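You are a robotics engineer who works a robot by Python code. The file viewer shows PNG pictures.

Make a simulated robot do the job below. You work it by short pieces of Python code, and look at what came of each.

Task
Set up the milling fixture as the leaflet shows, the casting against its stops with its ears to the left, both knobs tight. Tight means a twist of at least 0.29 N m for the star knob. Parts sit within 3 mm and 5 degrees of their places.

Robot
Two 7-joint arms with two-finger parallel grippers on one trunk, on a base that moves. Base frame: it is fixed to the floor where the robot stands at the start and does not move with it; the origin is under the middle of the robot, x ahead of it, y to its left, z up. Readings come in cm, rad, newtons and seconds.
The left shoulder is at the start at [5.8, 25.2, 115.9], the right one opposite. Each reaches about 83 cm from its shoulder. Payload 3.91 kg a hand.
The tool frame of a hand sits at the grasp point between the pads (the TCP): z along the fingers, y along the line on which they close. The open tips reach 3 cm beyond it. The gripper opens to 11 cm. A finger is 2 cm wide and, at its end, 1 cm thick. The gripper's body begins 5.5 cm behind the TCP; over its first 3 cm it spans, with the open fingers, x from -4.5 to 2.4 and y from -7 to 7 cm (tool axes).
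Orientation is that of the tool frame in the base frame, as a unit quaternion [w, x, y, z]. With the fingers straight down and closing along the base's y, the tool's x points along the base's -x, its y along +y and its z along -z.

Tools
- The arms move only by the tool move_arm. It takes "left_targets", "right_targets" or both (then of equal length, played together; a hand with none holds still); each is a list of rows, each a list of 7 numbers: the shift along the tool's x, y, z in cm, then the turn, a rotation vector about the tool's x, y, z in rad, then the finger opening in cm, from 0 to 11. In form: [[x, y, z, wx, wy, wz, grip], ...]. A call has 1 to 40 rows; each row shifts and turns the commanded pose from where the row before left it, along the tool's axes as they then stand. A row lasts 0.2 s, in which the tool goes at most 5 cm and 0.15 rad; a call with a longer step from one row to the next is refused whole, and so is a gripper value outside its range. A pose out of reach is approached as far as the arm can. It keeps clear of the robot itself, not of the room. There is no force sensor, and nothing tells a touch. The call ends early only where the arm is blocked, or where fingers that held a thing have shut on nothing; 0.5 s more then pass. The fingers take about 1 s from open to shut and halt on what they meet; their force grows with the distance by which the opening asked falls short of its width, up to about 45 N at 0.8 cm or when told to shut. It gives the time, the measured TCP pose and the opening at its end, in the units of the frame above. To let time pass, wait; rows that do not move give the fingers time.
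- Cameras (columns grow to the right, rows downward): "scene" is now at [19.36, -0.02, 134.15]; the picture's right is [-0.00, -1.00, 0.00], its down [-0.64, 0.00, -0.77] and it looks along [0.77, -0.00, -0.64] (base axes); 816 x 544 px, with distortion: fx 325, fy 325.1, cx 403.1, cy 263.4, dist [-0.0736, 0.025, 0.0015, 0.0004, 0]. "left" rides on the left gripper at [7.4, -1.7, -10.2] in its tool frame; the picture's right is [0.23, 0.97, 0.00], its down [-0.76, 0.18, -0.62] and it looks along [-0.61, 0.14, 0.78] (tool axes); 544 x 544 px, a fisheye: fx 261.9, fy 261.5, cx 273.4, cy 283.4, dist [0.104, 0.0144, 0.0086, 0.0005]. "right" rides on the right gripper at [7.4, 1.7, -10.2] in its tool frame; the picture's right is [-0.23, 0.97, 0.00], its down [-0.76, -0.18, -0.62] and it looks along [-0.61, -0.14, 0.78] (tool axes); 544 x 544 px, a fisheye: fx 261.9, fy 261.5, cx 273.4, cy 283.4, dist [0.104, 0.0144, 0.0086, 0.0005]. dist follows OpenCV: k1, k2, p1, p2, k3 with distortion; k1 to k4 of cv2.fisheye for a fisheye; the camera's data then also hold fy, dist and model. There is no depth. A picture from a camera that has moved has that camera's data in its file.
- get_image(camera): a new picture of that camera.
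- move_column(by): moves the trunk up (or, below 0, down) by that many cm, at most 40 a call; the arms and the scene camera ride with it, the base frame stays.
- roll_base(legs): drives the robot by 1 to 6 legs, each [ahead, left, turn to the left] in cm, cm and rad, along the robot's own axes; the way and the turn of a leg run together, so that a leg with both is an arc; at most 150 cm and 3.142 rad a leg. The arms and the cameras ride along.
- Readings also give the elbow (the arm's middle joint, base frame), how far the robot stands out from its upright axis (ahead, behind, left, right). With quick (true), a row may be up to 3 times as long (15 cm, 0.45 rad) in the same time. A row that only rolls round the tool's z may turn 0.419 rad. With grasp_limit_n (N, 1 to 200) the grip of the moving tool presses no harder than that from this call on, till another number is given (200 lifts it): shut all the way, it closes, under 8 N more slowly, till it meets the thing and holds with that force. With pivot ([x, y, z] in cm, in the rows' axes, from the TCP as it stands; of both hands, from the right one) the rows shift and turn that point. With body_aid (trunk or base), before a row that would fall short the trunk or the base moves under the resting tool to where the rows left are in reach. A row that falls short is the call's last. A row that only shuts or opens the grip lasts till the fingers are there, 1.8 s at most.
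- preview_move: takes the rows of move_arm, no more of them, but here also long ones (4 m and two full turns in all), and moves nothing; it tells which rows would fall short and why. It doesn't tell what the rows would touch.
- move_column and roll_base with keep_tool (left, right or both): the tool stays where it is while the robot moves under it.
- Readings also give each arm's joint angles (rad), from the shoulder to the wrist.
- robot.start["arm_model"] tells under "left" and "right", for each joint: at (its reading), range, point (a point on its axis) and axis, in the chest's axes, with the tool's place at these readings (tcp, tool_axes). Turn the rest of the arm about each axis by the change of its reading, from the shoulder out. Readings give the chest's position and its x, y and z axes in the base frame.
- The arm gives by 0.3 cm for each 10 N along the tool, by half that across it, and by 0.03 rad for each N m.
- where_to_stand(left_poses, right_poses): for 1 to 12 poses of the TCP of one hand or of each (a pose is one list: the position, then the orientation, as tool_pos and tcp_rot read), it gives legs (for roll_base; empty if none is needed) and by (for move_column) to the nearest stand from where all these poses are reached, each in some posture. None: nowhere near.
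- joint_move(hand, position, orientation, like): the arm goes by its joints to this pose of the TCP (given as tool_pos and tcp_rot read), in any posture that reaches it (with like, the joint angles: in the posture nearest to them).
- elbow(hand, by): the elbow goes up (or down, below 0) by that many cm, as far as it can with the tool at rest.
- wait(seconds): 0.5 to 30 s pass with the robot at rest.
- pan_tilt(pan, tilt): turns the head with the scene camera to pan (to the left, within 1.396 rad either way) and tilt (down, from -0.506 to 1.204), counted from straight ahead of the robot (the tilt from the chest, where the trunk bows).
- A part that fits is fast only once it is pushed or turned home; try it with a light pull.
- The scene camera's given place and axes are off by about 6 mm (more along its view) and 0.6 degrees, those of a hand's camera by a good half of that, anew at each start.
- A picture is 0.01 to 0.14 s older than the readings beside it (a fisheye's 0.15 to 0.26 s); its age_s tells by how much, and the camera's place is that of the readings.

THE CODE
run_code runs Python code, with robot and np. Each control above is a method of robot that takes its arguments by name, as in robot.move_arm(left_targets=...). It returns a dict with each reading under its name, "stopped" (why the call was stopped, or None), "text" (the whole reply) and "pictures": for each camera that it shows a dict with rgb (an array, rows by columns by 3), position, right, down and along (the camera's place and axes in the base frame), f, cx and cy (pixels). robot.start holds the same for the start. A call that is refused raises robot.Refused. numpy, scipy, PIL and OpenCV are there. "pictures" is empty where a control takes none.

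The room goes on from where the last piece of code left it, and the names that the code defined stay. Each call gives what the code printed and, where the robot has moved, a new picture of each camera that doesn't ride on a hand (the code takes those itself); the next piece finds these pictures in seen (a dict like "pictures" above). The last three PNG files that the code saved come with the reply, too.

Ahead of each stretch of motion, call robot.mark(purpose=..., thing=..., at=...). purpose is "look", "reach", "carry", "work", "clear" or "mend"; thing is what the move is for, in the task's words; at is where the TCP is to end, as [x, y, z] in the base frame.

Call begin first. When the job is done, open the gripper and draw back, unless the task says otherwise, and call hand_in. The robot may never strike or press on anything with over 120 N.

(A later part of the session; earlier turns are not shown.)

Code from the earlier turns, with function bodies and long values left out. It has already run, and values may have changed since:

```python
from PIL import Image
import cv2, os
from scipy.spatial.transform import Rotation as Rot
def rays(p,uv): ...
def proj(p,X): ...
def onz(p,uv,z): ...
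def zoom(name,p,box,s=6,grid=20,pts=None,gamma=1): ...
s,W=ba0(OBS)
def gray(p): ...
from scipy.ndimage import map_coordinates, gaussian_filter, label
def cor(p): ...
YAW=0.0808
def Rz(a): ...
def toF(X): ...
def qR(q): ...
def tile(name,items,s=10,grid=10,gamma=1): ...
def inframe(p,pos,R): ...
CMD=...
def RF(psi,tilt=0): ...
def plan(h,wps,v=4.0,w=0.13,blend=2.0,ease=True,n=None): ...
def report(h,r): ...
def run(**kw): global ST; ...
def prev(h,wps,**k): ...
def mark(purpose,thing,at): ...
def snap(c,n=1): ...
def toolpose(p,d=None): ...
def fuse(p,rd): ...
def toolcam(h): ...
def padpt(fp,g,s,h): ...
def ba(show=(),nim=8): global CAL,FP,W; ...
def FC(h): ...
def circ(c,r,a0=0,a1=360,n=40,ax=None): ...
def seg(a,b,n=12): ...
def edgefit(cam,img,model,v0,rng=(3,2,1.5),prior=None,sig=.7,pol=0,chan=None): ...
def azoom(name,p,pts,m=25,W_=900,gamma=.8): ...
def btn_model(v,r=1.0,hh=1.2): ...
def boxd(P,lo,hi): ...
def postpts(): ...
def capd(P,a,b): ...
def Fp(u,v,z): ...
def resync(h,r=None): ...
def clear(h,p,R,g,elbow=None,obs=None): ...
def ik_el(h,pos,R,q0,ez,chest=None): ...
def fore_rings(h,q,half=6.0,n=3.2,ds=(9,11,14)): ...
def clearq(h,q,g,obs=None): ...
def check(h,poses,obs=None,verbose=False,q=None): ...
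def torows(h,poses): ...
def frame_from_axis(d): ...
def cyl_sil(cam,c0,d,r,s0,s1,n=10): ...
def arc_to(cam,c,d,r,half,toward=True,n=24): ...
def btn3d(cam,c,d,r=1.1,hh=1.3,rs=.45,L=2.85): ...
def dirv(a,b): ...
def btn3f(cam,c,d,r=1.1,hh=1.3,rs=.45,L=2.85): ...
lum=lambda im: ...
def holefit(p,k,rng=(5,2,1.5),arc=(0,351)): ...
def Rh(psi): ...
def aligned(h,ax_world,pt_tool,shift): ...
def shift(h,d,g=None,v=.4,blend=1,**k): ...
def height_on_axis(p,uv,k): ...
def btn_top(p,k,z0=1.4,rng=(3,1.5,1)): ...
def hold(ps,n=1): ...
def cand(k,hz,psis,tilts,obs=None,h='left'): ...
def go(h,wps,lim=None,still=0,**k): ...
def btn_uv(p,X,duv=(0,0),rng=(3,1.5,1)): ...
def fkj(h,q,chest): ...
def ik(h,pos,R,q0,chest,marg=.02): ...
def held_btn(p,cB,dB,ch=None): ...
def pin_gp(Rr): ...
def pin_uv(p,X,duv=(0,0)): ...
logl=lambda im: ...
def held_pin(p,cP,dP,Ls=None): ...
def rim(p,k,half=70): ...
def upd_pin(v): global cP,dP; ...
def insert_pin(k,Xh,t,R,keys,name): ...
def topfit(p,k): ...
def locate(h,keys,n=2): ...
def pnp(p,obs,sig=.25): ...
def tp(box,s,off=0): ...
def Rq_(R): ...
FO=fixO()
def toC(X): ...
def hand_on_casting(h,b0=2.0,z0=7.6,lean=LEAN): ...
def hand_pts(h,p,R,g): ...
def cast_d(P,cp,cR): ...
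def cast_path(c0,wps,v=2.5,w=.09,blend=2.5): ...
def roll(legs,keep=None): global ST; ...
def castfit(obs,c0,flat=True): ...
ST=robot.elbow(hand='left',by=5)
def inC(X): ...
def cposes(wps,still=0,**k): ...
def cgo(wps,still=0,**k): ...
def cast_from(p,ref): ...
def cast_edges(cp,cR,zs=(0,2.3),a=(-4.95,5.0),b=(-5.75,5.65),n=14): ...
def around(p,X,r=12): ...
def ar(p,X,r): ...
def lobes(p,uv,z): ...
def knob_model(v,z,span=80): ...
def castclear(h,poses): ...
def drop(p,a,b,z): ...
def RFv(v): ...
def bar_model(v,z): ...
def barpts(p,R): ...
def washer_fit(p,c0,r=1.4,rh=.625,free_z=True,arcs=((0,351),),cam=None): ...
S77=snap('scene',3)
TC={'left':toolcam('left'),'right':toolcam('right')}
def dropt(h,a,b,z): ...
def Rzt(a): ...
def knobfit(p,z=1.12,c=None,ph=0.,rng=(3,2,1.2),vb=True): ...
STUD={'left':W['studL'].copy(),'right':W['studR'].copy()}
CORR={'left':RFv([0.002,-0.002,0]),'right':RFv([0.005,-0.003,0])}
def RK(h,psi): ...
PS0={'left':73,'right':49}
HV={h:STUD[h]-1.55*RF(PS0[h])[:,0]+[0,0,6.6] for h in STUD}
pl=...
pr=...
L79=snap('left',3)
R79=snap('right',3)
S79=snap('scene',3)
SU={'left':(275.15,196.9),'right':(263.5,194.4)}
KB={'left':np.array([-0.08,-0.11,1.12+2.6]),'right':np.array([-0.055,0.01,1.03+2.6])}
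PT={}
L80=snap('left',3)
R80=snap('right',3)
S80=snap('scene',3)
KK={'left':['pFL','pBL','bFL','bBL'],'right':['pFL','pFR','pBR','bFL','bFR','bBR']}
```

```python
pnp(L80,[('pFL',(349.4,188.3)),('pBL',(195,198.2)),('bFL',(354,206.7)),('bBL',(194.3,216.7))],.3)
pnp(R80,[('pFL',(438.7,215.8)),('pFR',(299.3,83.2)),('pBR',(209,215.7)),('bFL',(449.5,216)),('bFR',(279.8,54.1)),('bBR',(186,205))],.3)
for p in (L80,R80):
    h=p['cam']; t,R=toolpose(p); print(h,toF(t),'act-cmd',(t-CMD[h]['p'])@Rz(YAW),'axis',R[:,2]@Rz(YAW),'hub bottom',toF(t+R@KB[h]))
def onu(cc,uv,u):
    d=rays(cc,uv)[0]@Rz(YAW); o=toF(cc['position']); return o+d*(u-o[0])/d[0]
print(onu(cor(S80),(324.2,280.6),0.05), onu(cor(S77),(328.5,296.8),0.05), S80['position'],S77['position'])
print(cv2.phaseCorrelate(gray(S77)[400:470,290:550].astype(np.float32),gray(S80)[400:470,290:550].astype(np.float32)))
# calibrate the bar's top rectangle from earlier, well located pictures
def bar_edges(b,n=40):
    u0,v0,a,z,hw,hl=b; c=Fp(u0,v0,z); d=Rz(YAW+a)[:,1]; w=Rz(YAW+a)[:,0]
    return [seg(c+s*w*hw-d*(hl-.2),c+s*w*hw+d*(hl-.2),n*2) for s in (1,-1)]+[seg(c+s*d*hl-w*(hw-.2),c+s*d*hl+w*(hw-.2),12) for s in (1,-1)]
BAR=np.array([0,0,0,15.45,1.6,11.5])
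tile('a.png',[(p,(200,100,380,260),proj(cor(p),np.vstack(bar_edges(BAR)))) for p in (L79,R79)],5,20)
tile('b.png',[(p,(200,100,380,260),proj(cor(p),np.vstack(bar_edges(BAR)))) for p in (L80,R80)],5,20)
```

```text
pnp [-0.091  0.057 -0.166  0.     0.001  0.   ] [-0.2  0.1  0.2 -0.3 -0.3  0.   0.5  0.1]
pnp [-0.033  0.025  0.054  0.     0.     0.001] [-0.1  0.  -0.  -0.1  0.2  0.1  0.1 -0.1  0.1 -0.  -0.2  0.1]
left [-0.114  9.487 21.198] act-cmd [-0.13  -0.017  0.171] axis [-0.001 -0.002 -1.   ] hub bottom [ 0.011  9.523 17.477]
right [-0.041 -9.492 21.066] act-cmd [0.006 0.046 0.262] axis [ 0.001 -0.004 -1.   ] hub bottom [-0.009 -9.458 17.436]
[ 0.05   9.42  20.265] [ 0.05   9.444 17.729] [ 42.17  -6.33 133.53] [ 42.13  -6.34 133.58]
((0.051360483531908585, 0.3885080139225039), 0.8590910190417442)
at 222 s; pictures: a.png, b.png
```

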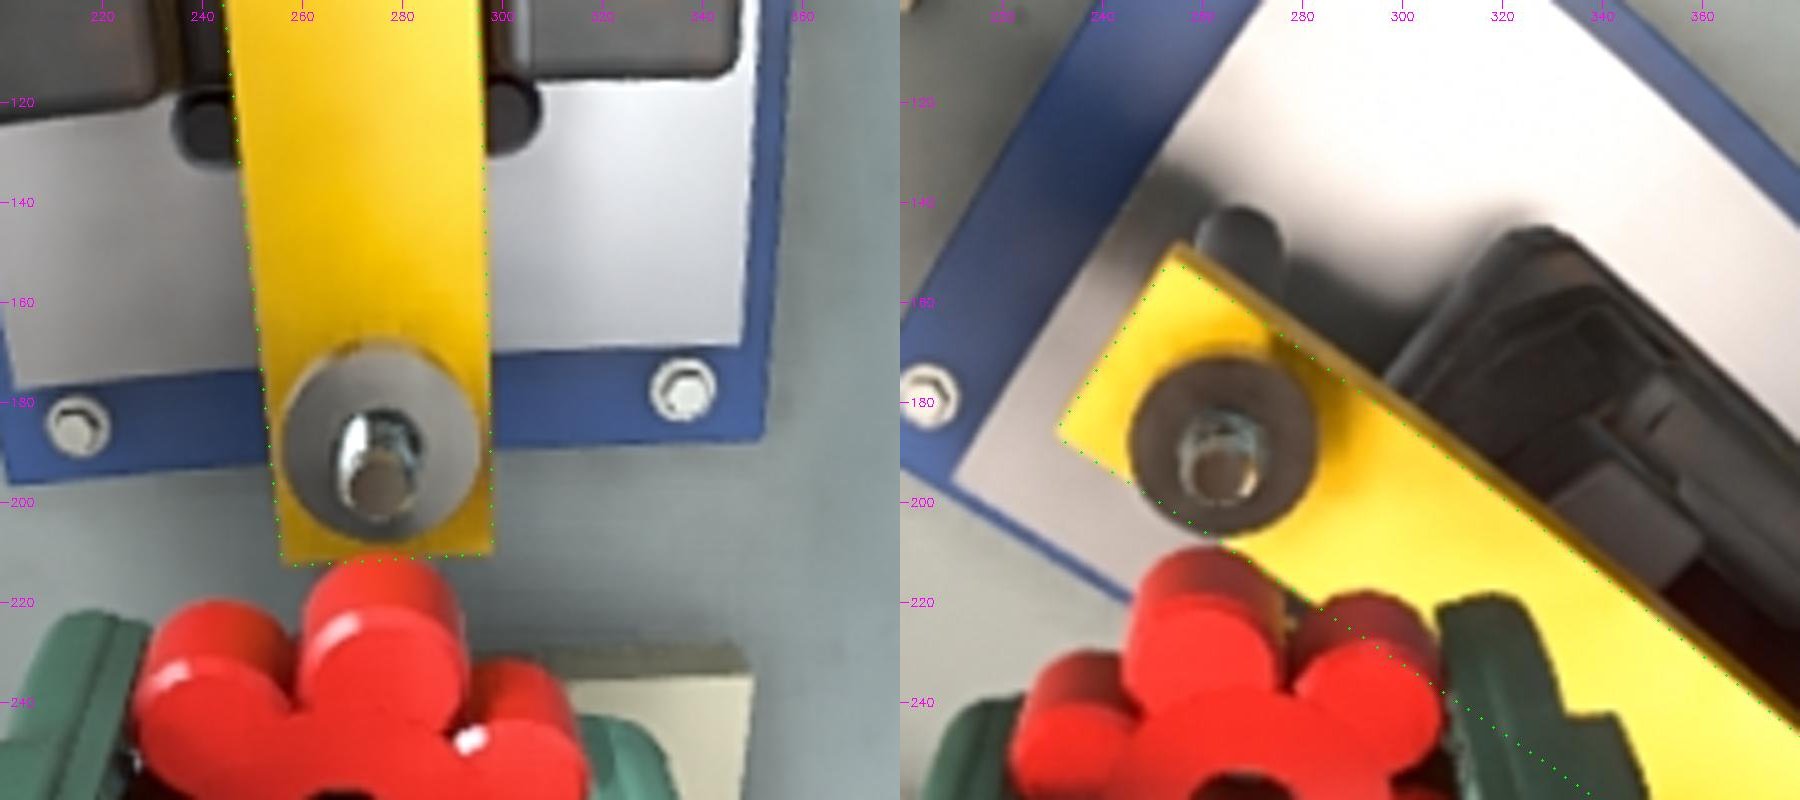

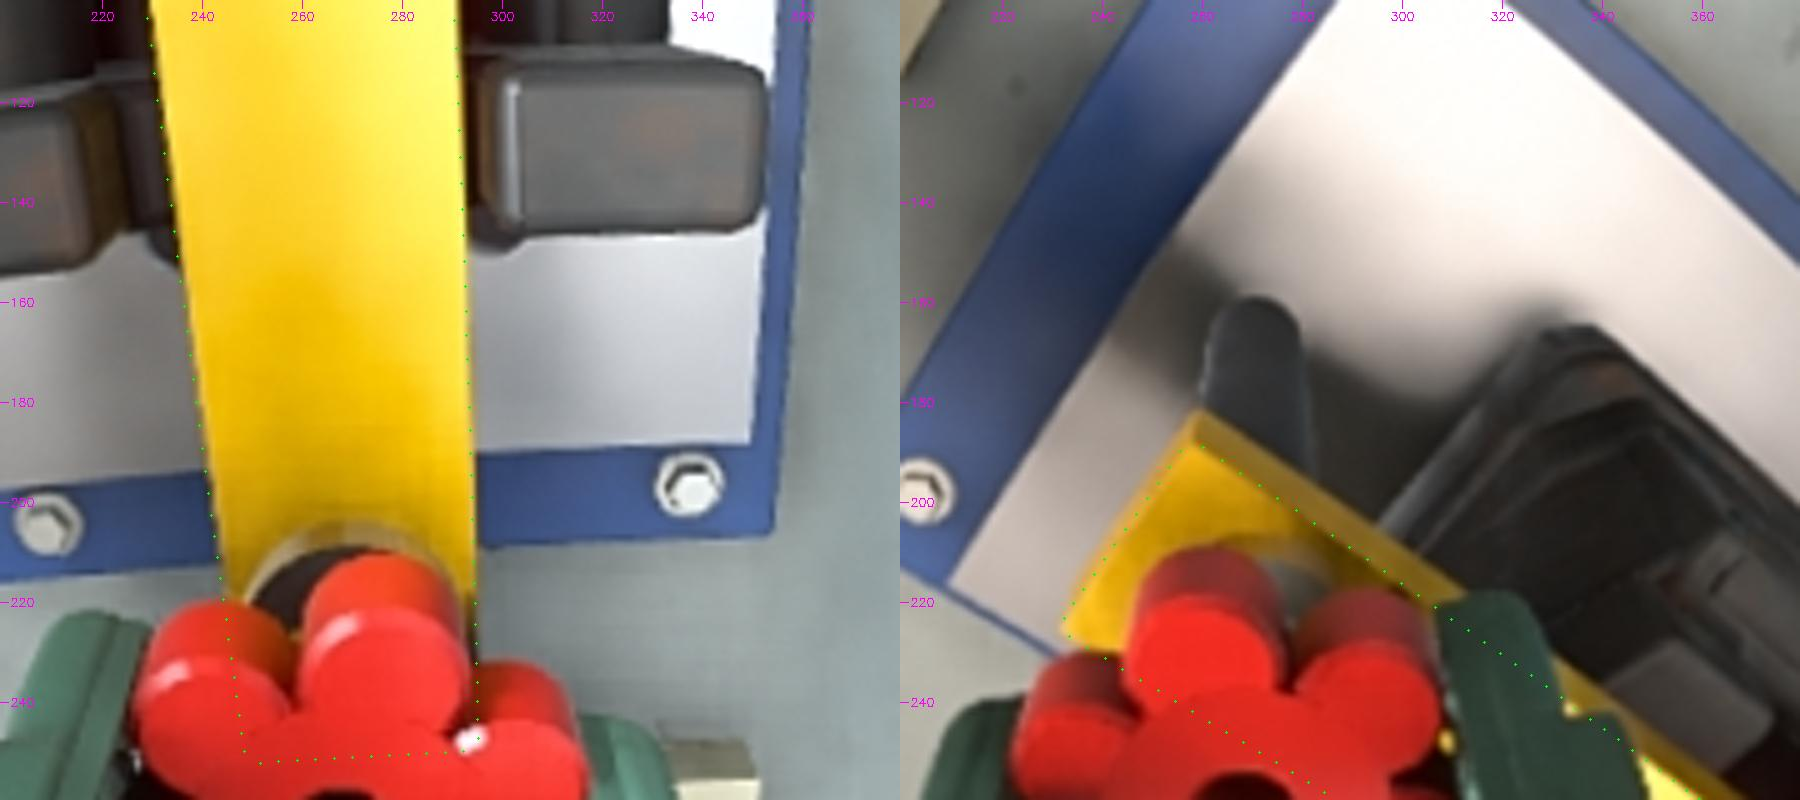

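```python
mark('carry','star knob',CMD['right']['p']-[0,0,.45])
run(**{h:hold(plan(h,[(CMD[h]['p']-[0,0,.45],None,0,.25)],blend=1,n=2),2) for h in PT})
L81=snap('left',3); R81=snap('right',3); S81=snap('scene',3)
for p in (L81,R81): fuse(p,ST); p['k'],p['pts']=knobfit(p)
def flow(a,b,box):
    x0,y0,x1,y1=box; A=gray(a)[y0:y1,x0:x1].astype(np.float32); B=gray(b).astype(np.float32)
    M=np.array([[1,0,x0],[0,1,y0]],np.float32)
    m=cv2.matchTemplate(B[y0-12:y1+12,x0-12:x1+12],A,cv2.TM_CCOEFF_NORMED); i=np.unravel_index(m.argmax(),m.shape); M[0,2]+=i[1]-12; M[1,2]+=i[0]-12
    c,M=cv2.findTransformECC(A,B,M,cv2.MOTION_TRANSLATION,(3,100,1e-6),None,3); return np.round([M[0,2]-x0,M[1,2]-y0,c],2)
print('bar',flow(S80,S81,(360,262,470,350)),'left',flow(S80,S81,(315,264,350,296)),'right',flow(S80,S81,(500,255,542,298)))
zoom('a.png',S81,(280,230,560,350),6,10)
```

```text
left t 223.0 F [ 0.09  9.4  20.88] err [ 0.07 -0.1   0.3 ] [ 0.     0.001 -0.002] gap 4.47 q [2.632, 0.45, -1.869, 1.965, 2.101, -1.37, 2.641] stop None
right t 223.0 F [-0.01 -9.57 20.64] err [ 0.04 -0.03  0.28] [-0.009  0.002 -0.002] gap 4.45 q [2.386, 0.59, -1.595, 2.026, -1.197, 1.604, -2.552] stop None
  >> ["left joints allow a turn about the tool's z of: [5.76, -0.524]", "right joints allow a turn about the tool's z of: [5.76, -0.524]"]
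left [-0.089 -0.111 -0.003  1.129  0.522] 0.18
right [-0.045  0.01  -0.002  0.994  0.513] 0.21
bar [ 0.01 -0.03  1.  ] left [0.89 3.43 0.95] right [-1.28  2.86  0.99]
at 223 s; pictures: scene, a.png
```

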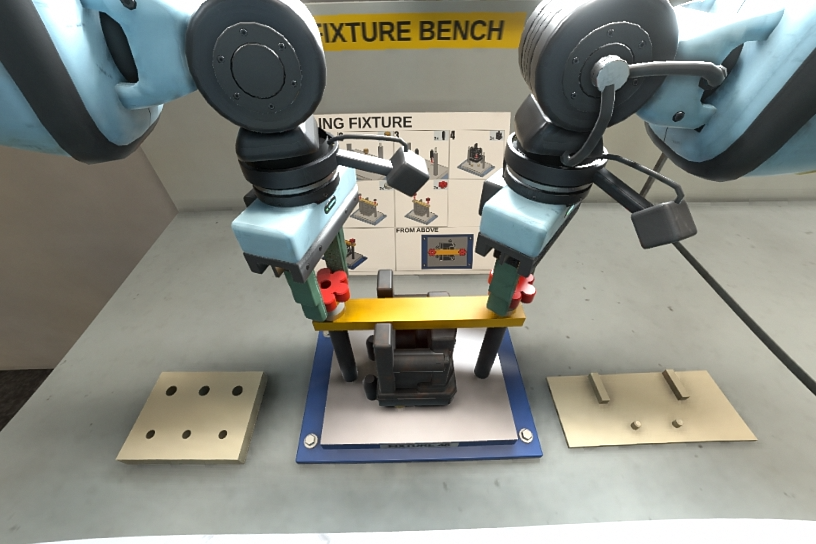

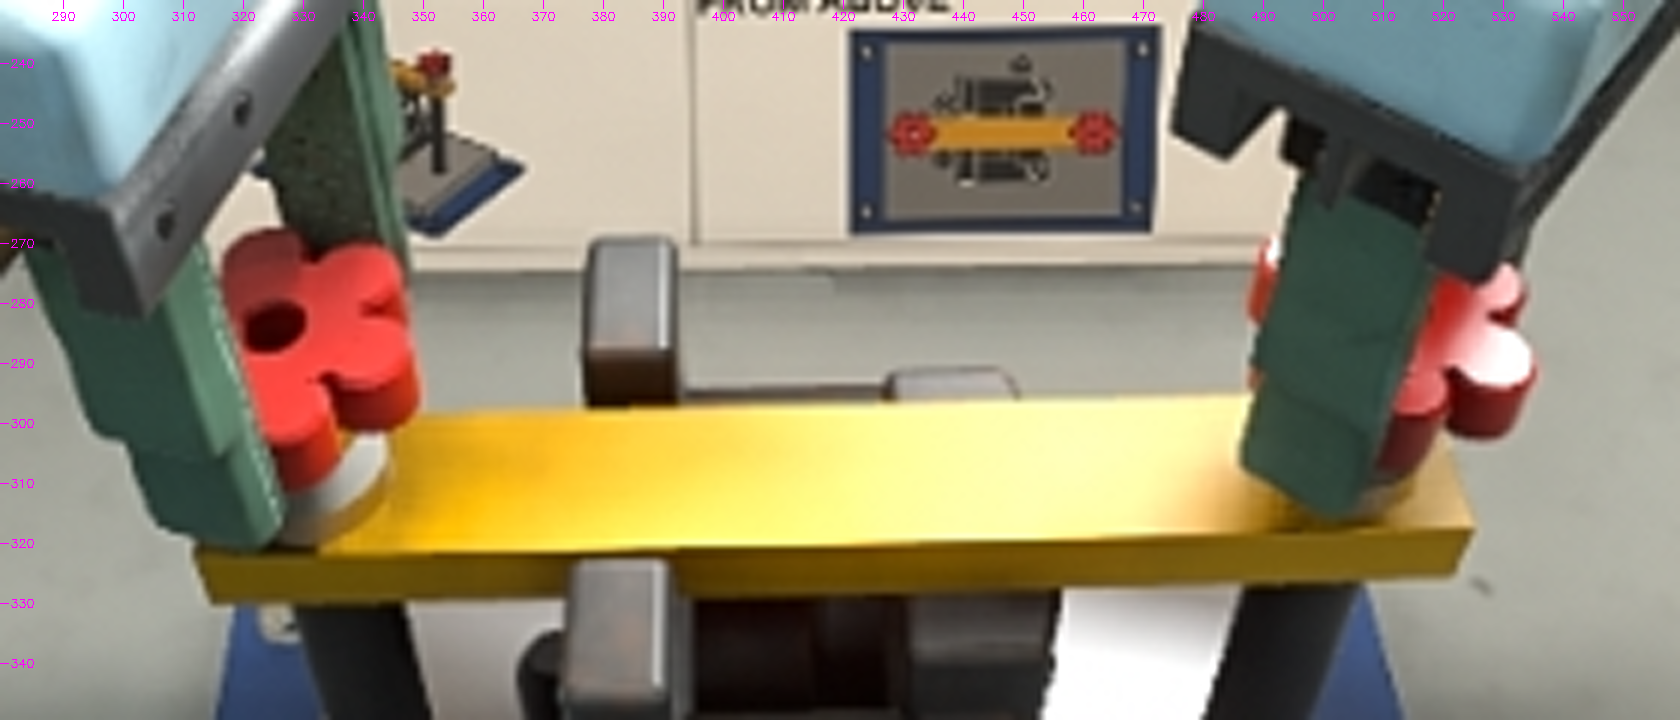

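```python
mark('carry','star knob',CMD['right']['p']-[0,0,.4])
run(**{h:hold(plan(h,[(CMD[h]['p']-[0,0,.4],None,0,.25)],blend=1,n=2),2) for h in PT})
L82=snap('left',3); R82=snap('right',3); S82=snap('scene',3)
for p in (L82,R82): fuse(p,ST); p['k'],p['pts']=knobfit(p)
print('bar',flow(S81,S82,(360,262,470,350)),'left',flow(S81,S82,(318,268,350,298)),'right',flow(S81,S82,(500,258,540,300)))
zoom('a.png',S82,(280,230,560,350),6,10)
```

```text
left t 223.9 F [ 0.09  9.49 20.59] err [ 0.07 -0.01  0.41] [-0.001  0.002 -0.002] gap 4.47 q [2.628, 0.45, -1.871, 1.965, 2.098, -1.368, 2.642] stop None
right t 223.9 F [ 0.   -9.5  20.52] err [0.05 0.04 0.56] [-0.009  0.002 -0.002] gap 4.45 q [2.381, 0.59, -1.595, 2.026, -1.203, 1.604, -2.55] stop None
  >> ["left joints allow a turn about the tool's z of: [5.76, -0.524]", "right joints allow a turn about the tool's z of: [5.76, -0.524]"]
left [-0.079 -0.113 -0.001  1.123  0.519] 0.21
right [-0.047  0.011 -0.003  1.003  0.509] 0.19
bar [-0.15 -0.05  1.  ] left [0.11 1.34 0.98] right [-0.73  0.44  1.  ]
at 224 s; pictures: scene, a.png
```

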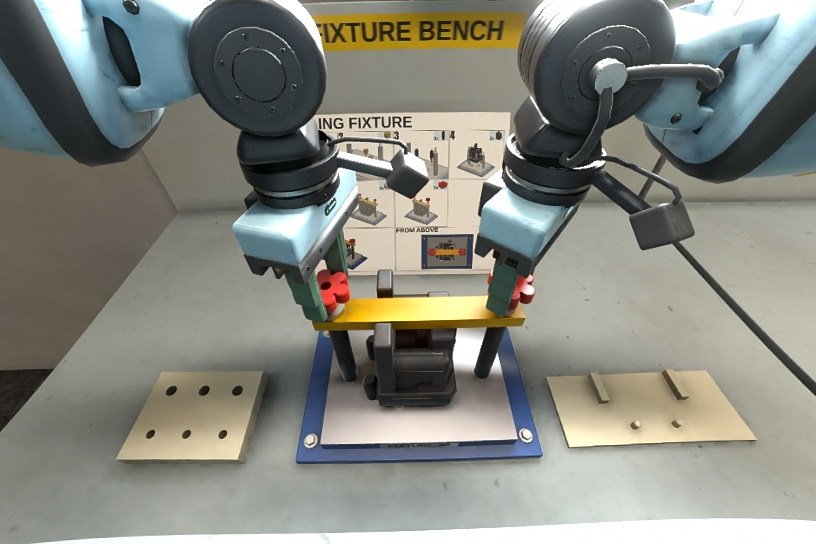

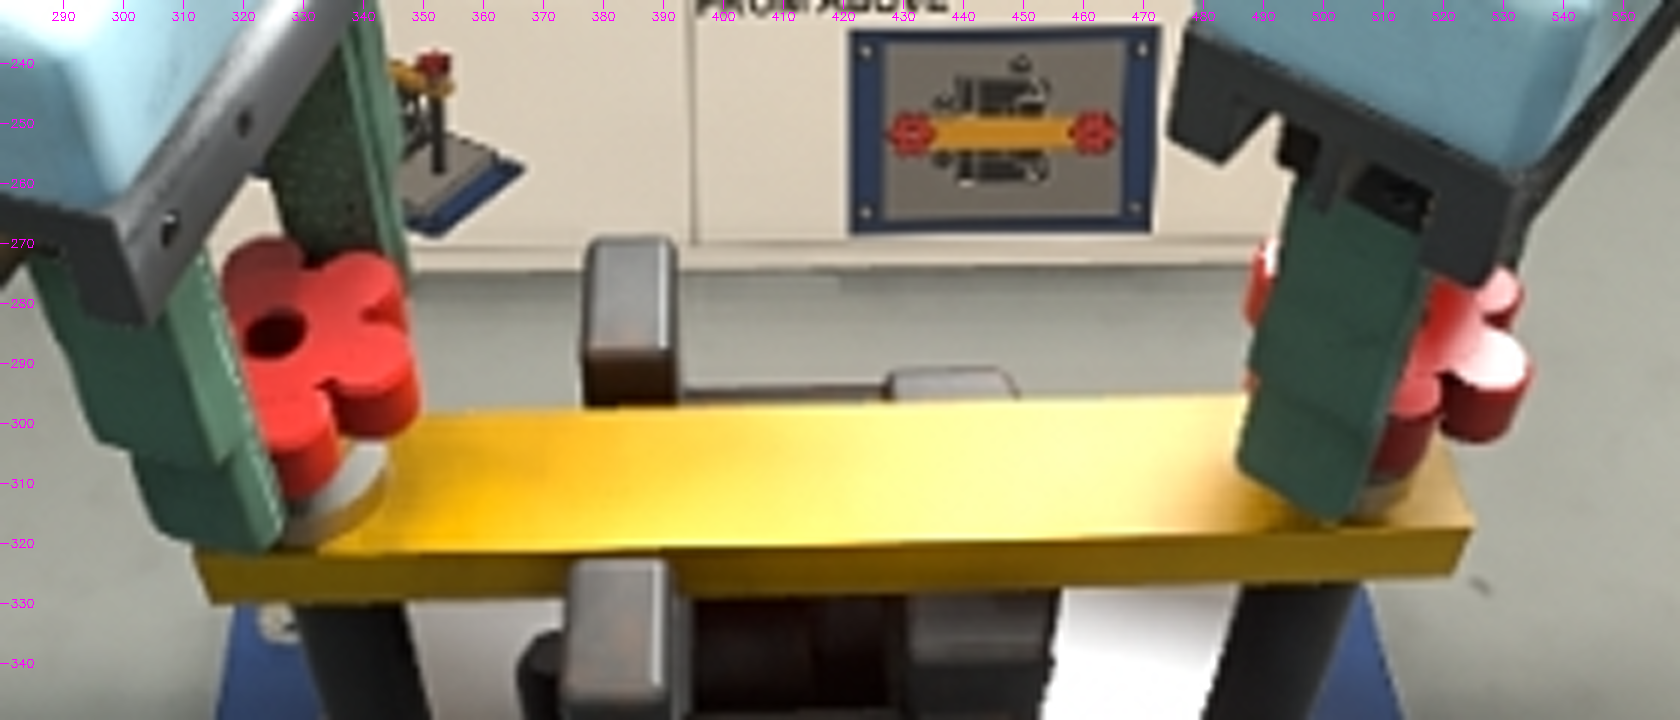

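```python
PSI=dict(PS0)
def turn_rows(h,deg,g,step=22,dz=0,p=None,psi=None):
    p=CMD[h]['p'] if p is None else p; psi=PSI[h] if psi is None else psi
    n=int(np.ceil(abs(deg)/step)); w=np.ones(n)
    if abs(deg)>60: w=np.r_[.36,np.ones(n-1),.7,.3]
    a=np.cumsum(w)/w.sum()*deg
    return [(p+[0,0,dz],RK(h,psi-x),g) for x in a]
ps={'left':turn_rows('left',300,0,dz=-.1),'right':turn_rows('right',300,0)}
print(np.round(torows('left',ps['left']),3)[[0,1,2,-1]])
r=robot.preview_move(left_targets=torows('left',ps['left']),right_targets=torows('right',ps['right'])); print(r['text'])
assert 'every row is in reach' in r['text']
_torows=torows
def torows(h,poses): return [[round(x,7)+0.0 for x in row] for row in _torows(h,poses)]
mark('work','star knob',CMD['right']['p'])
run(**ps)
for h in PSI: PSI[h]-=300
L83=snap('left',3); R83=snap('right',3); S83=snap('scene',3)
for p in (L83,R83): fuse(p,ST); p['k'],p['pts']=knobfit(p)
zoom('a.png',S83,(280,230,560,350),6,10)
Image.fromarray(np.hstack([L83['rgb'],R83['rgb']])).resize((1632,816),Image.LANCZOS).save('c.png')
```

```text
[[-0.     0.     0.1   -0.    -0.     0.131  0.   ]
 [ 0.     0.     0.     0.    -0.     0.365  0.   ]
 [ 0.     0.     0.     0.    -0.     0.365  0.   ]
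 [ 0.     0.     0.    -0.    -0.     0.109  0.   ]]
every row is in reach
left t 227.5 F [ 0.1   9.47 20.54] err [ 0.08 -0.03  0.46] [ 0.    -0.002  0.007] gap 4.47 q [2.175, 0.471, -1.361, 1.97, 1.833, -1.77, -2.421] stop None
right t 227.5 F [ 0.09 -9.58 20.42] err [ 0.13 -0.04  0.46] [-0.007 -0.     0.003] gap 4.45 q [2.71, 0.529, -1.976, 2.028, -1.019, 1.325, 2.546] stop None
  >> ["left joints allow a turn about the tool's z of: [0.524, -5.76]", "right joints allow a turn about the tool's z of: [0.524, -5.76]"]
left [-0.049 -0.121  0.001  1.077  0.532] 0.1
right [-0.056  0.006  0.001  1.026  0.524] 0.18
at 227 s; pictures: scene, a.png, c.png
```

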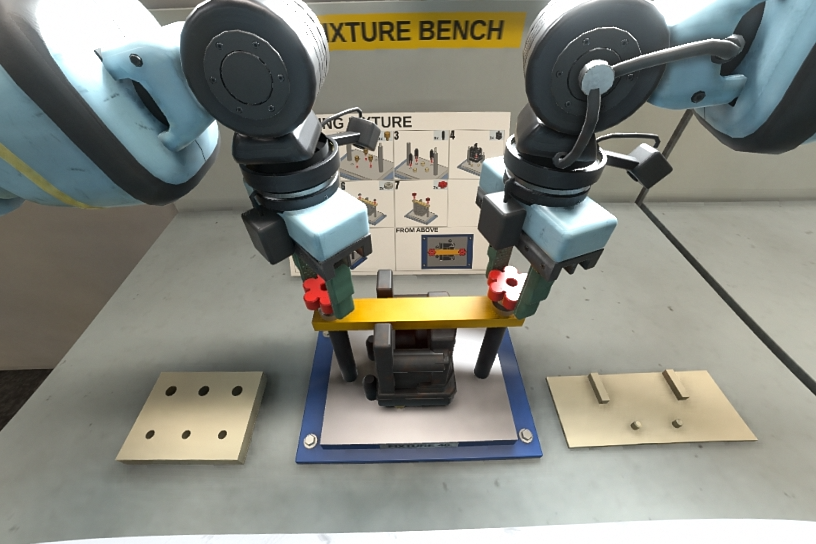

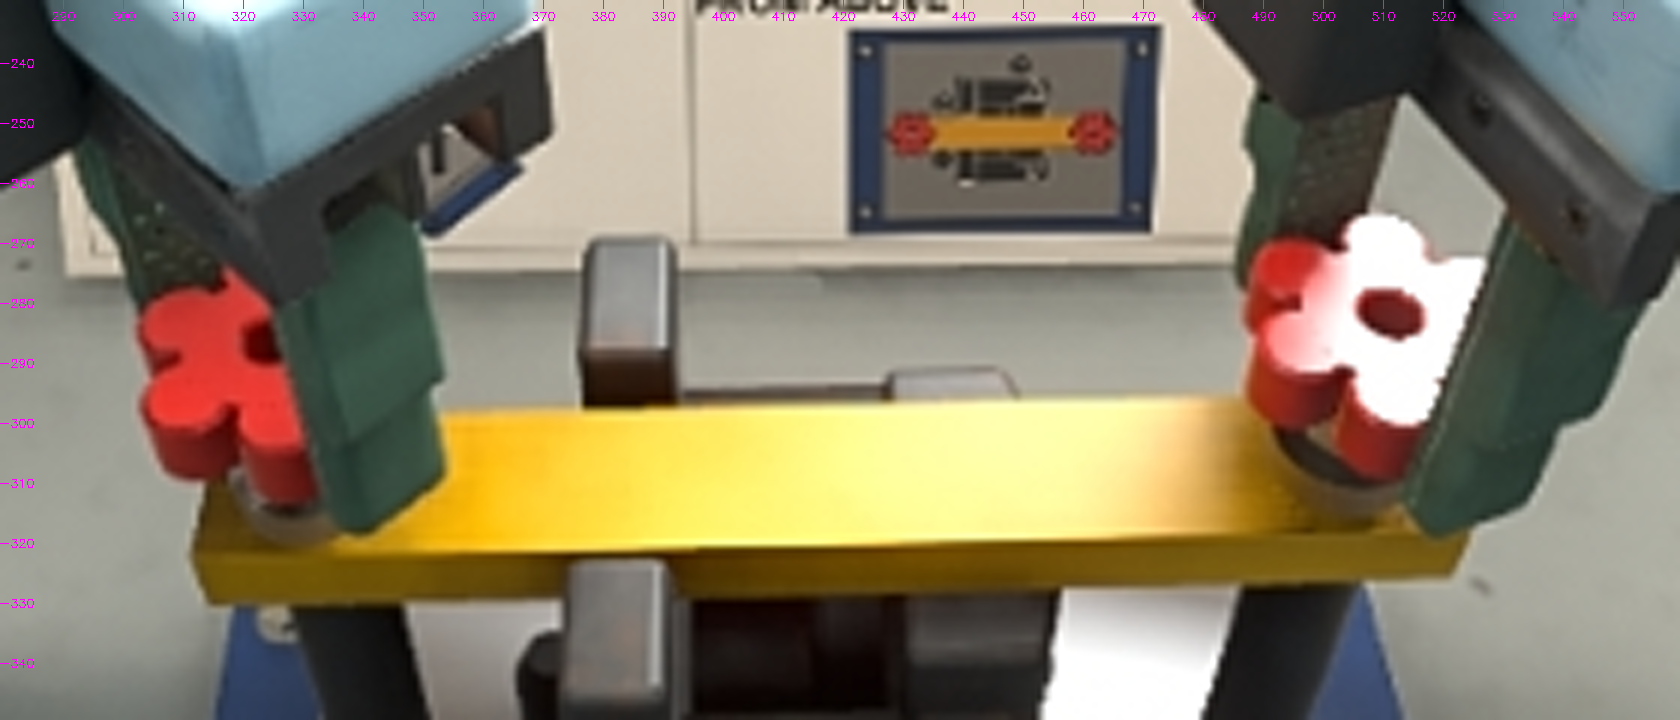

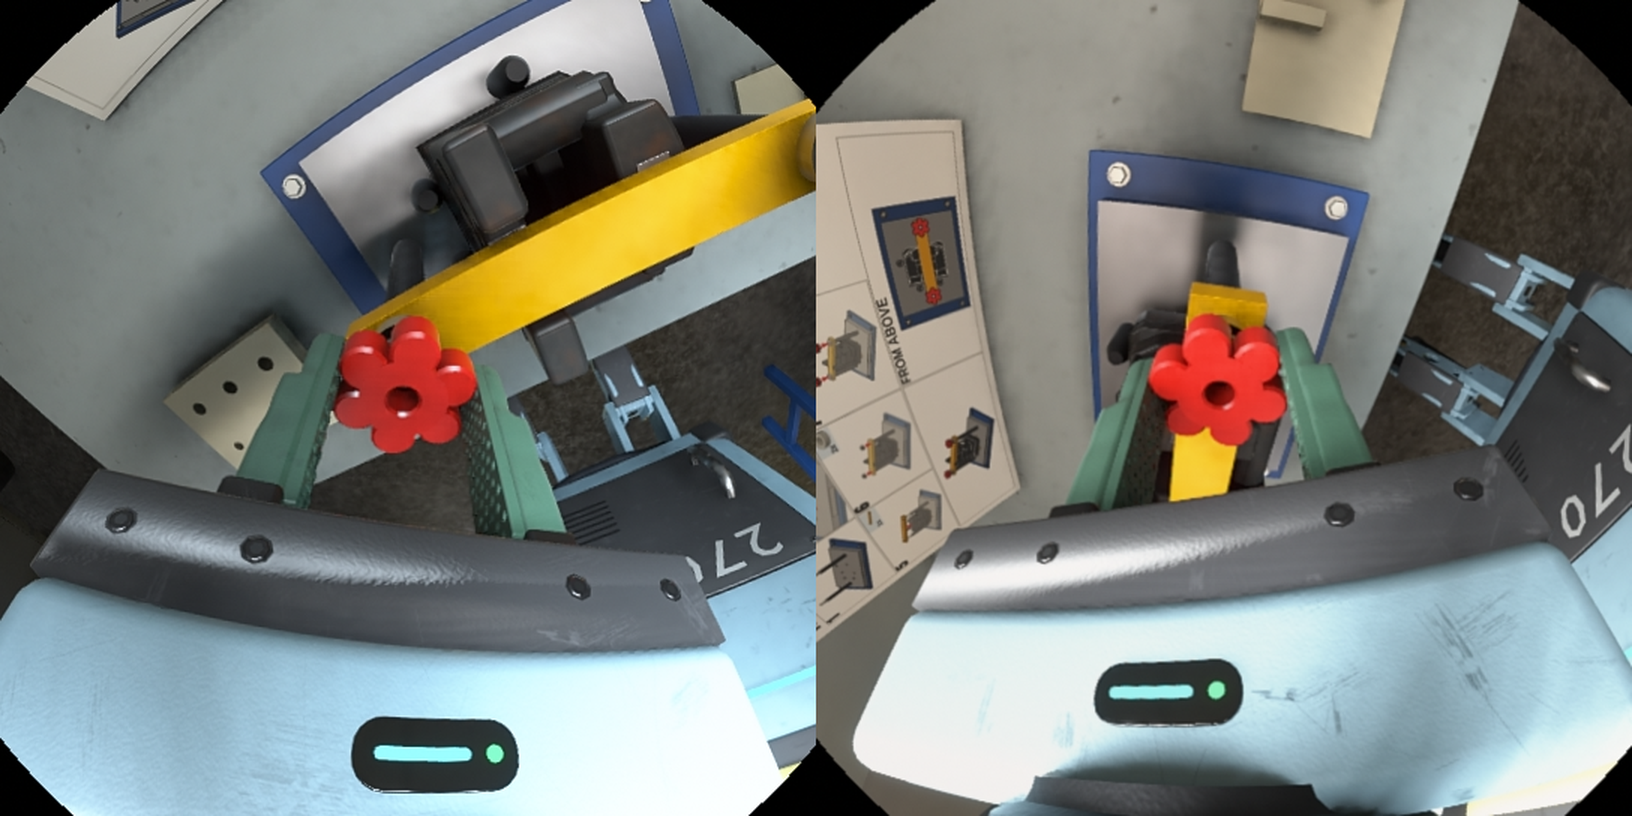

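```python
mark('work','star knob',CMD['right']['p']+[0,0,.4])
run(**{h:hold([(CMD[h]['p']+[0,0,.4],CMD[h]['R'],0)],2) for h in PT})
L84=snap('left',2); R84=snap('right',2); S84=snap('scene',3)
for p in (L84,R84): fuse(p,ST); p['k'],p['pts']=knobfit(p)
print('bar',flow(S83,S84,(375,262,470,350)),'left',flow(S83,S84,(302,280,326,308)),'right',flow(S83,S84,(488,268,524,300)))
zoom('a.png',L84,(260,20,440,160),7,10,gamma=.6)
```

```text
left t 228.1 F [ 0.1   9.47 20.54] err [ 0.08 -0.03  0.06] [0.001 0.    0.005] gap 4.47 q [2.175, 0.469, -1.36, 1.97, 1.833, -1.772, -2.419] stop None
right t 228.1 F [ 0.09 -9.59 20.43] err [ 0.13 -0.05  0.07] [-0.007 -0.     0.003] gap 4.45 q [2.714, 0.531, -1.976, 2.032, -1.019, 1.325, 2.548] stop None
  >> ["left joints allow a turn about the tool's z of: [0.524, -5.76]", "right joints allow a turn about the tool's z of: [0.524, -5.76]"]
left [-0.052 -0.12  -0.     1.083  0.529] 0.11
right [-0.048  0.009  0.     1.013  0.525] 0.19
bar [0.41 0.27 1.  ] left [0.16 0.3  0.99] right [0.71 0.25 1.  ]
at 228 s; pictures: scene, a.png
```

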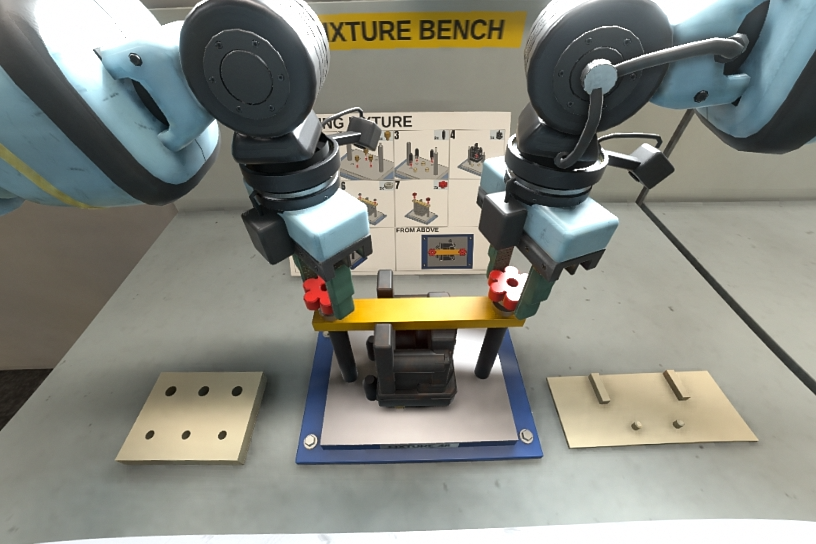

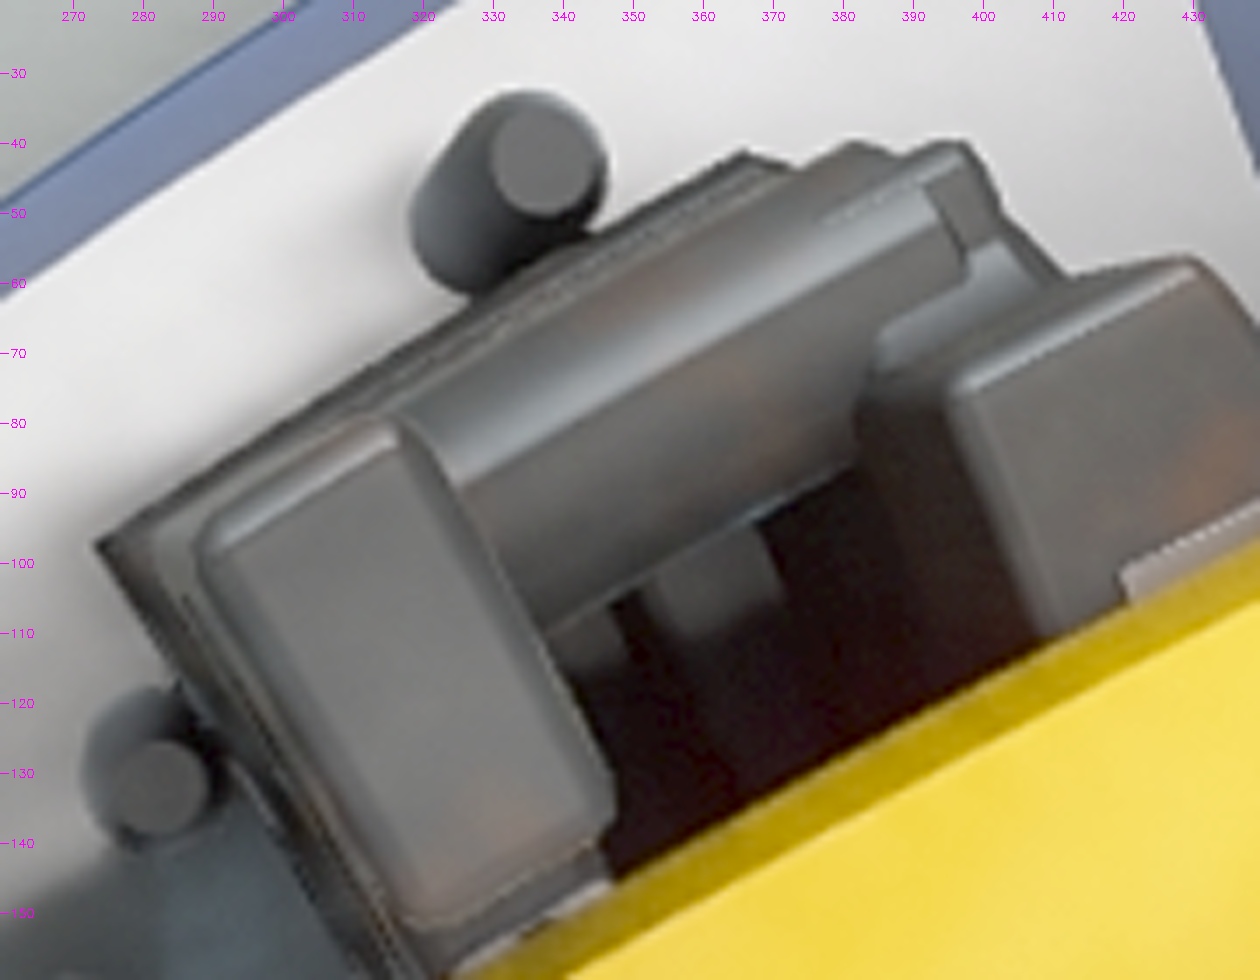

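```python
pnp(L84,[(W['HC']+[0,0,4.5],(337,43)),(W['HB']+[0,0,4.5],(282.7,132.3))],.3)
print([np.round(toF(onz(cor(L84),u,FO[2]+3.75)[0]),2) for u in [(272.5,97.5),(300,78.5),(326,62.2),(344,52.6),(366,40.8)]])
OP=6.1
def back(h,dz,deg=300):
    p=CMD[h]['p']+[0,0,dz]
    return [(p,CMD[h]['R'],0),(p,CMD[h]['R'],OP)][(abs(dz)<1e-6):]+turn_rows(h,-deg,OP,step=23.5,p=p)
ps={'left':back('left',-.24),'right':back('right',-.22)}
print(max(abs(r[5]) for r in torows('left',ps['left'])))
mark('work','star knob',ps['right'][-1][0])
run(**ps)
for h in PSI: PSI[h]+=300
L85=snap('left',3); R85=snap('right',3); S85=snap('scene',3)
for p in (L85,R85): fuse(p,ST); p['k'],p['pts']=knobfit(p)
print('bar',flow(S82,S85,(375,262,470,350)),'left',flow(S82,S85,(322,272,350,300)),'right',flow(S82,S85,(518,278,538,304)))
tile('a.png',[(p,(190,185,350,325),p['pts']) for p in (L85,R85)],5,10,.8)
zoom('b.png',S85,(280,230,560,350),6,10)
```

```text
pnp [-0.088 -0.089  0.008 -0.001  0.001 -0.002] [ 0.6  0.4 -0.5 -0.4]
[array([6.21, 5.17, 3.75]), array([6.27, 2.26, 3.75]), array([ 6.28, -0.38,  3.75]), array([ 6.2 , -2.14,  3.75]), array([ 6.14, -4.31,  3.75])]
0.3919153
left t 232.2 F [ 0.05  9.42 20.53] err [ 0.04 -0.08  0.29] [0.002 0.005 0.003] gap 6.06 q [2.716, 0.414, -1.986, 1.965, 2.168, -1.281, 2.588] stop None
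right t 232.2 F [-0.12 -9.51 20.47] err [-0.07  0.03  0.33] [-0.006  0.001  0.006] gap 6.17 q [2.161, 0.576, -1.356, 2.032, -1.306, 1.775, -2.499] stop None
  >> ["left joints allow a turn about the tool's z of: [5.76, -0.524]", "right joints allow a turn about the tool's z of: [5.76, -0.524]"]
left [-0.142 -0.175 -0.006  1.17   0.529] 0.17
right [-0.034 -0.05  -0.016  1.019  0.513] 0.2
bar [0.09 0.63 1.  ] left [1.09 1.68 0.9 ] right [-0.82  1.49  0.97]
at 232 s; pictures: scene, a.png, b.png
```

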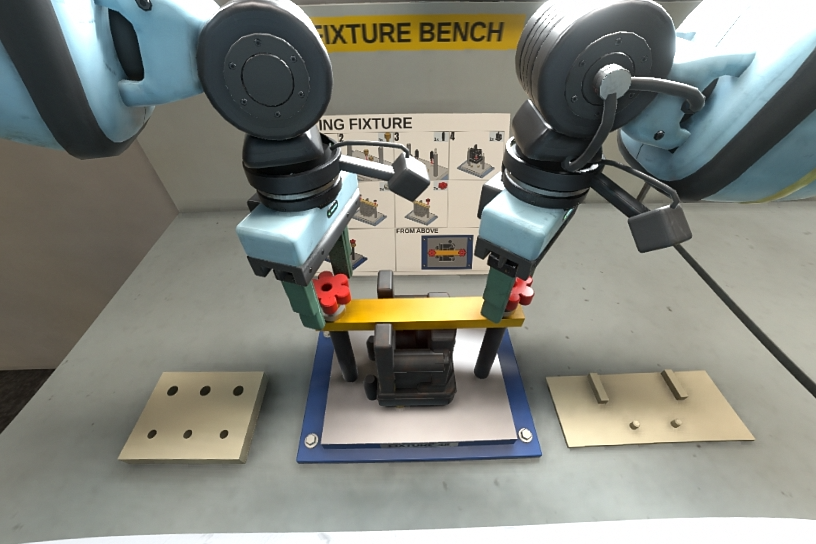

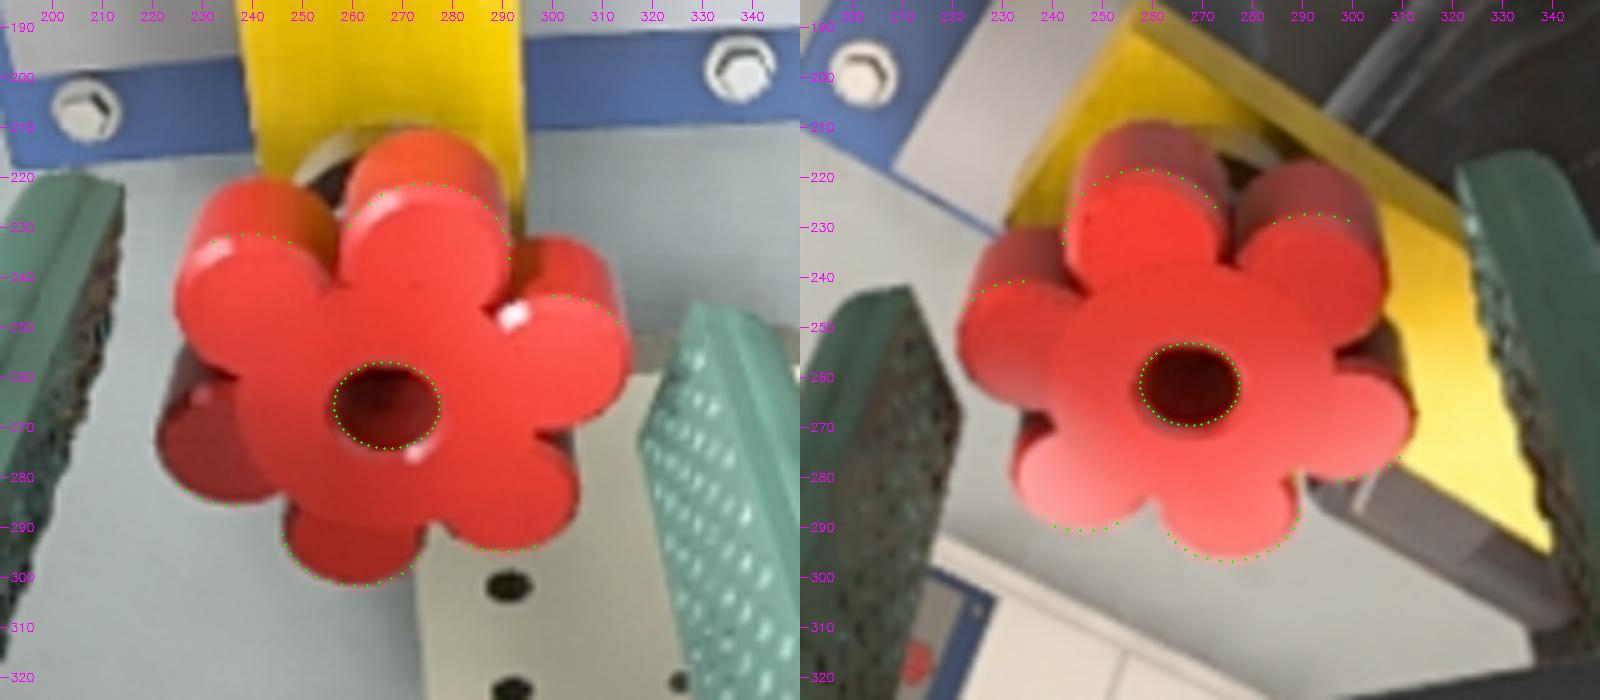

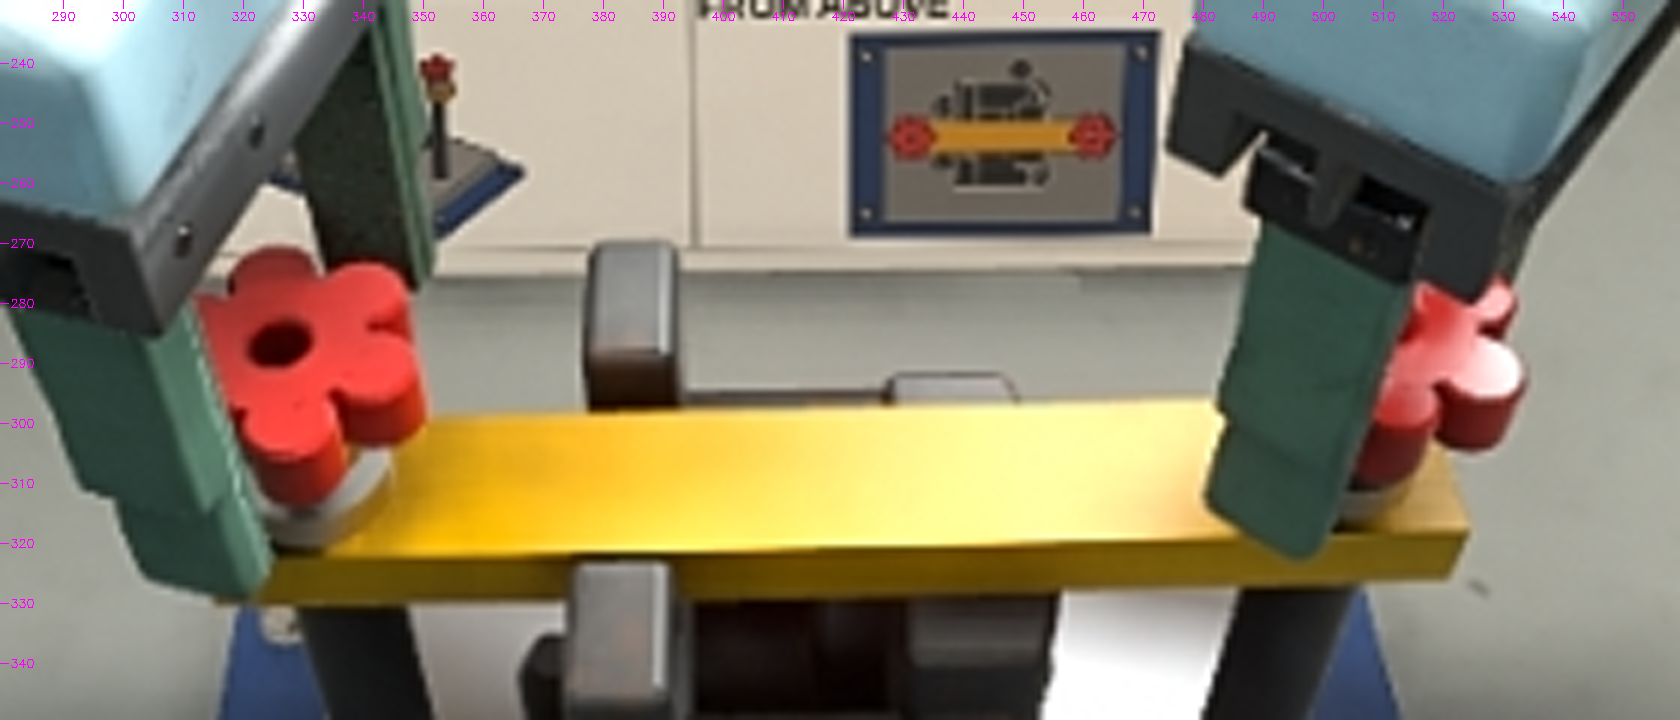

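```python
HIST=[]
def look(tag,n=2):
    o={h:snap(h,n) for h in PT}; o['S']=snap('scene',3); o['tag']=tag
    for h in PT:
        p=o[h]; fuse(p,ST); best=None
        for ph in np.radians([0,-8,-16,-24,28,20,12,6]):
            v,pts=knobfit(p,ph=ph,vb=False); sc=kscore(p,v)
            if best is None or sc>best[0]+1e-3: best=(sc,v,pts)
            if sc>.93: break
        p['k'],p['pts']=best[1:]
        er=Rot.from_matrix(qR(ST[h+'_tcp_rot'])@CMD[h]['R'].T).as_rotvec()[2]
        print('  ',tag,h,'knob',np.round(p['k'],3),'score',round(best[0],2),'lag',round(er,4),'gap',ST[h+'_finger_gap'])
    HIST.append(o); return o
def kscore(p,v):
    a=v[2]+np.arange(6)*np.pi/3; rgb=p['rgb'].astype(float); red=((rgb[...,0]>1.5*rgb[...,1])&(rgb[...,0]>90)&(rgb[...,1]<1.6*rgb[...,2]+12)).astype(float)
    P=np.array([[v[0]+1.7*np.cos(x)+.68*np.cos(x+t),v[1]+1.7*np.sin(x)+.68*np.sin(x+t),v[3]] for x in a for t in np.radians([-80,-50,-25,0,25,50,80])])
    uv=proj(TC[p['cam']],P); return float(map_coordinates(red,[uv[:,1],uv[:,0]],order=1).mean())
print([kscore(p,p['k']) for p in (L85,R85,L83,R83)],[kscore(p,p['k']+[0,0,.2,0,0]) for p in (L85,R85)])
def stroke(hs,deg=300,dz=-.125,lim=16,dxy=None):
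    ps={}
    for h in hs:
        p=CMD[h]['p']+(0 if dxy is None else CMD[h]['R']@np.r_[dxy[h],0])
        ps[h]=[(CMD[h]['p'],CMD[h]['R'],0)]+turn_rows(h,deg,0,dz=dz,p=p)
    mark('work','star knob',ps[hs[-1]][-1][0]); run(**ps,grasp_limit_n=lim)
    for h in hs: PSI[h]-=deg
def rewind(hs,deg=300):
    mark('work','star knob',CMD[hs[-1]]['p']); run(**{h:back(h,0,deg) for h in hs})
    for h in hs: PSI[h]+=deg
def heights(S): 
    b=flow(S82,S,(375,262,470,350)); l=flow(S85,S,(322,272,350,300)); r=flow(S85,S,(518,282,536,304)); b2=flow(S85,S,(375,262,470,350)); print('   down since stroke 1: left',round((l[1]-b2[1])/6.7,3),'right',round((r[1]-b2[1])/6.7,3),l,r,b2)
BH=['left','right']
stroke(BH,dxy={'left':(-.02,-.04),'right':(0.01,-.04)}); o=look('s2')
assert all(abs(o[h]['k'][2])<.05 and ST[h+'_finger_gap']<4.6 for h in BH)
rewind(BH); o=look('r2'); heights(o['S'])
```

```text
[0.954959600931557, 0.9636420414171234, 0.9619883299162943, 0.8948653994558848] [0.5648343076444271, 0.6046514320506393]
left t 237.3 F [-0.11  9.58 20.33] err [-0.17  0.07  0.21] [0.001 0.    0.   ] gap 4.46 q [2.155, 0.468, -1.353, 1.97, 1.819, -1.777, -2.424] stop None
right t 237.3 F [ 0.01 -9.41 20.17] err [0.03 0.16 0.16] [-0.005 -0.001  0.001] gap 4.46 q [2.676, 0.541, -1.946, 2.033, -1.047, 1.342, 2.566] stop None
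  >> ["left joints allow a turn about the tool's z of: [0.524, -5.76]", "right joints allow a turn about the tool's z of: [0.524, -5.76]"]
   s2 left knob [-0.097 -0.123 -0.006  1.059  0.534] score 0.94 lag 0.0004 gap 4.46
   s2 right knob [-0.047  0.007 -0.001  1.007  0.524] score 0.9 lag 0.0007 gap 4.46
left t 241.2 F [ 0.05  9.61 20.33] err [-0.01  0.09  0.21] [0.005 0.002 0.006] gap 6.07 q [2.712, 0.417, -1.977, 1.967, 2.159, -1.288, 2.601] stop None
right t 241.2 F [ 0.04 -9.62 20.26] err [ 0.06 -0.04  0.25] [-0.003  0.002  0.002] gap 6.07 q [2.161, 0.579, -1.353, 2.033, -1.304, 1.775, -2.494] stop None
  >> ["left joints allow a turn about the tool's z of: [5.76, -0.524]", "right joints allow a turn about the tool's z of: [5.76, -0.524]"]
   r2 left knob [-0.076 -0.091 -0.005  1.145  0.532] score 0.97 lag 0.0062 gap 6.07
   r2 right knob [-0.068 -0.043 -0.015  1.062  0.517] score 0.98 lag 0.002 gap 6.07
   down since stroke 1: left 0.101 right 0.093 [-0.51  0.22  0.98] [0.38 0.16 0.98] [-0.02 -0.46  1.  ]
at 241 s; pictures: scene
```

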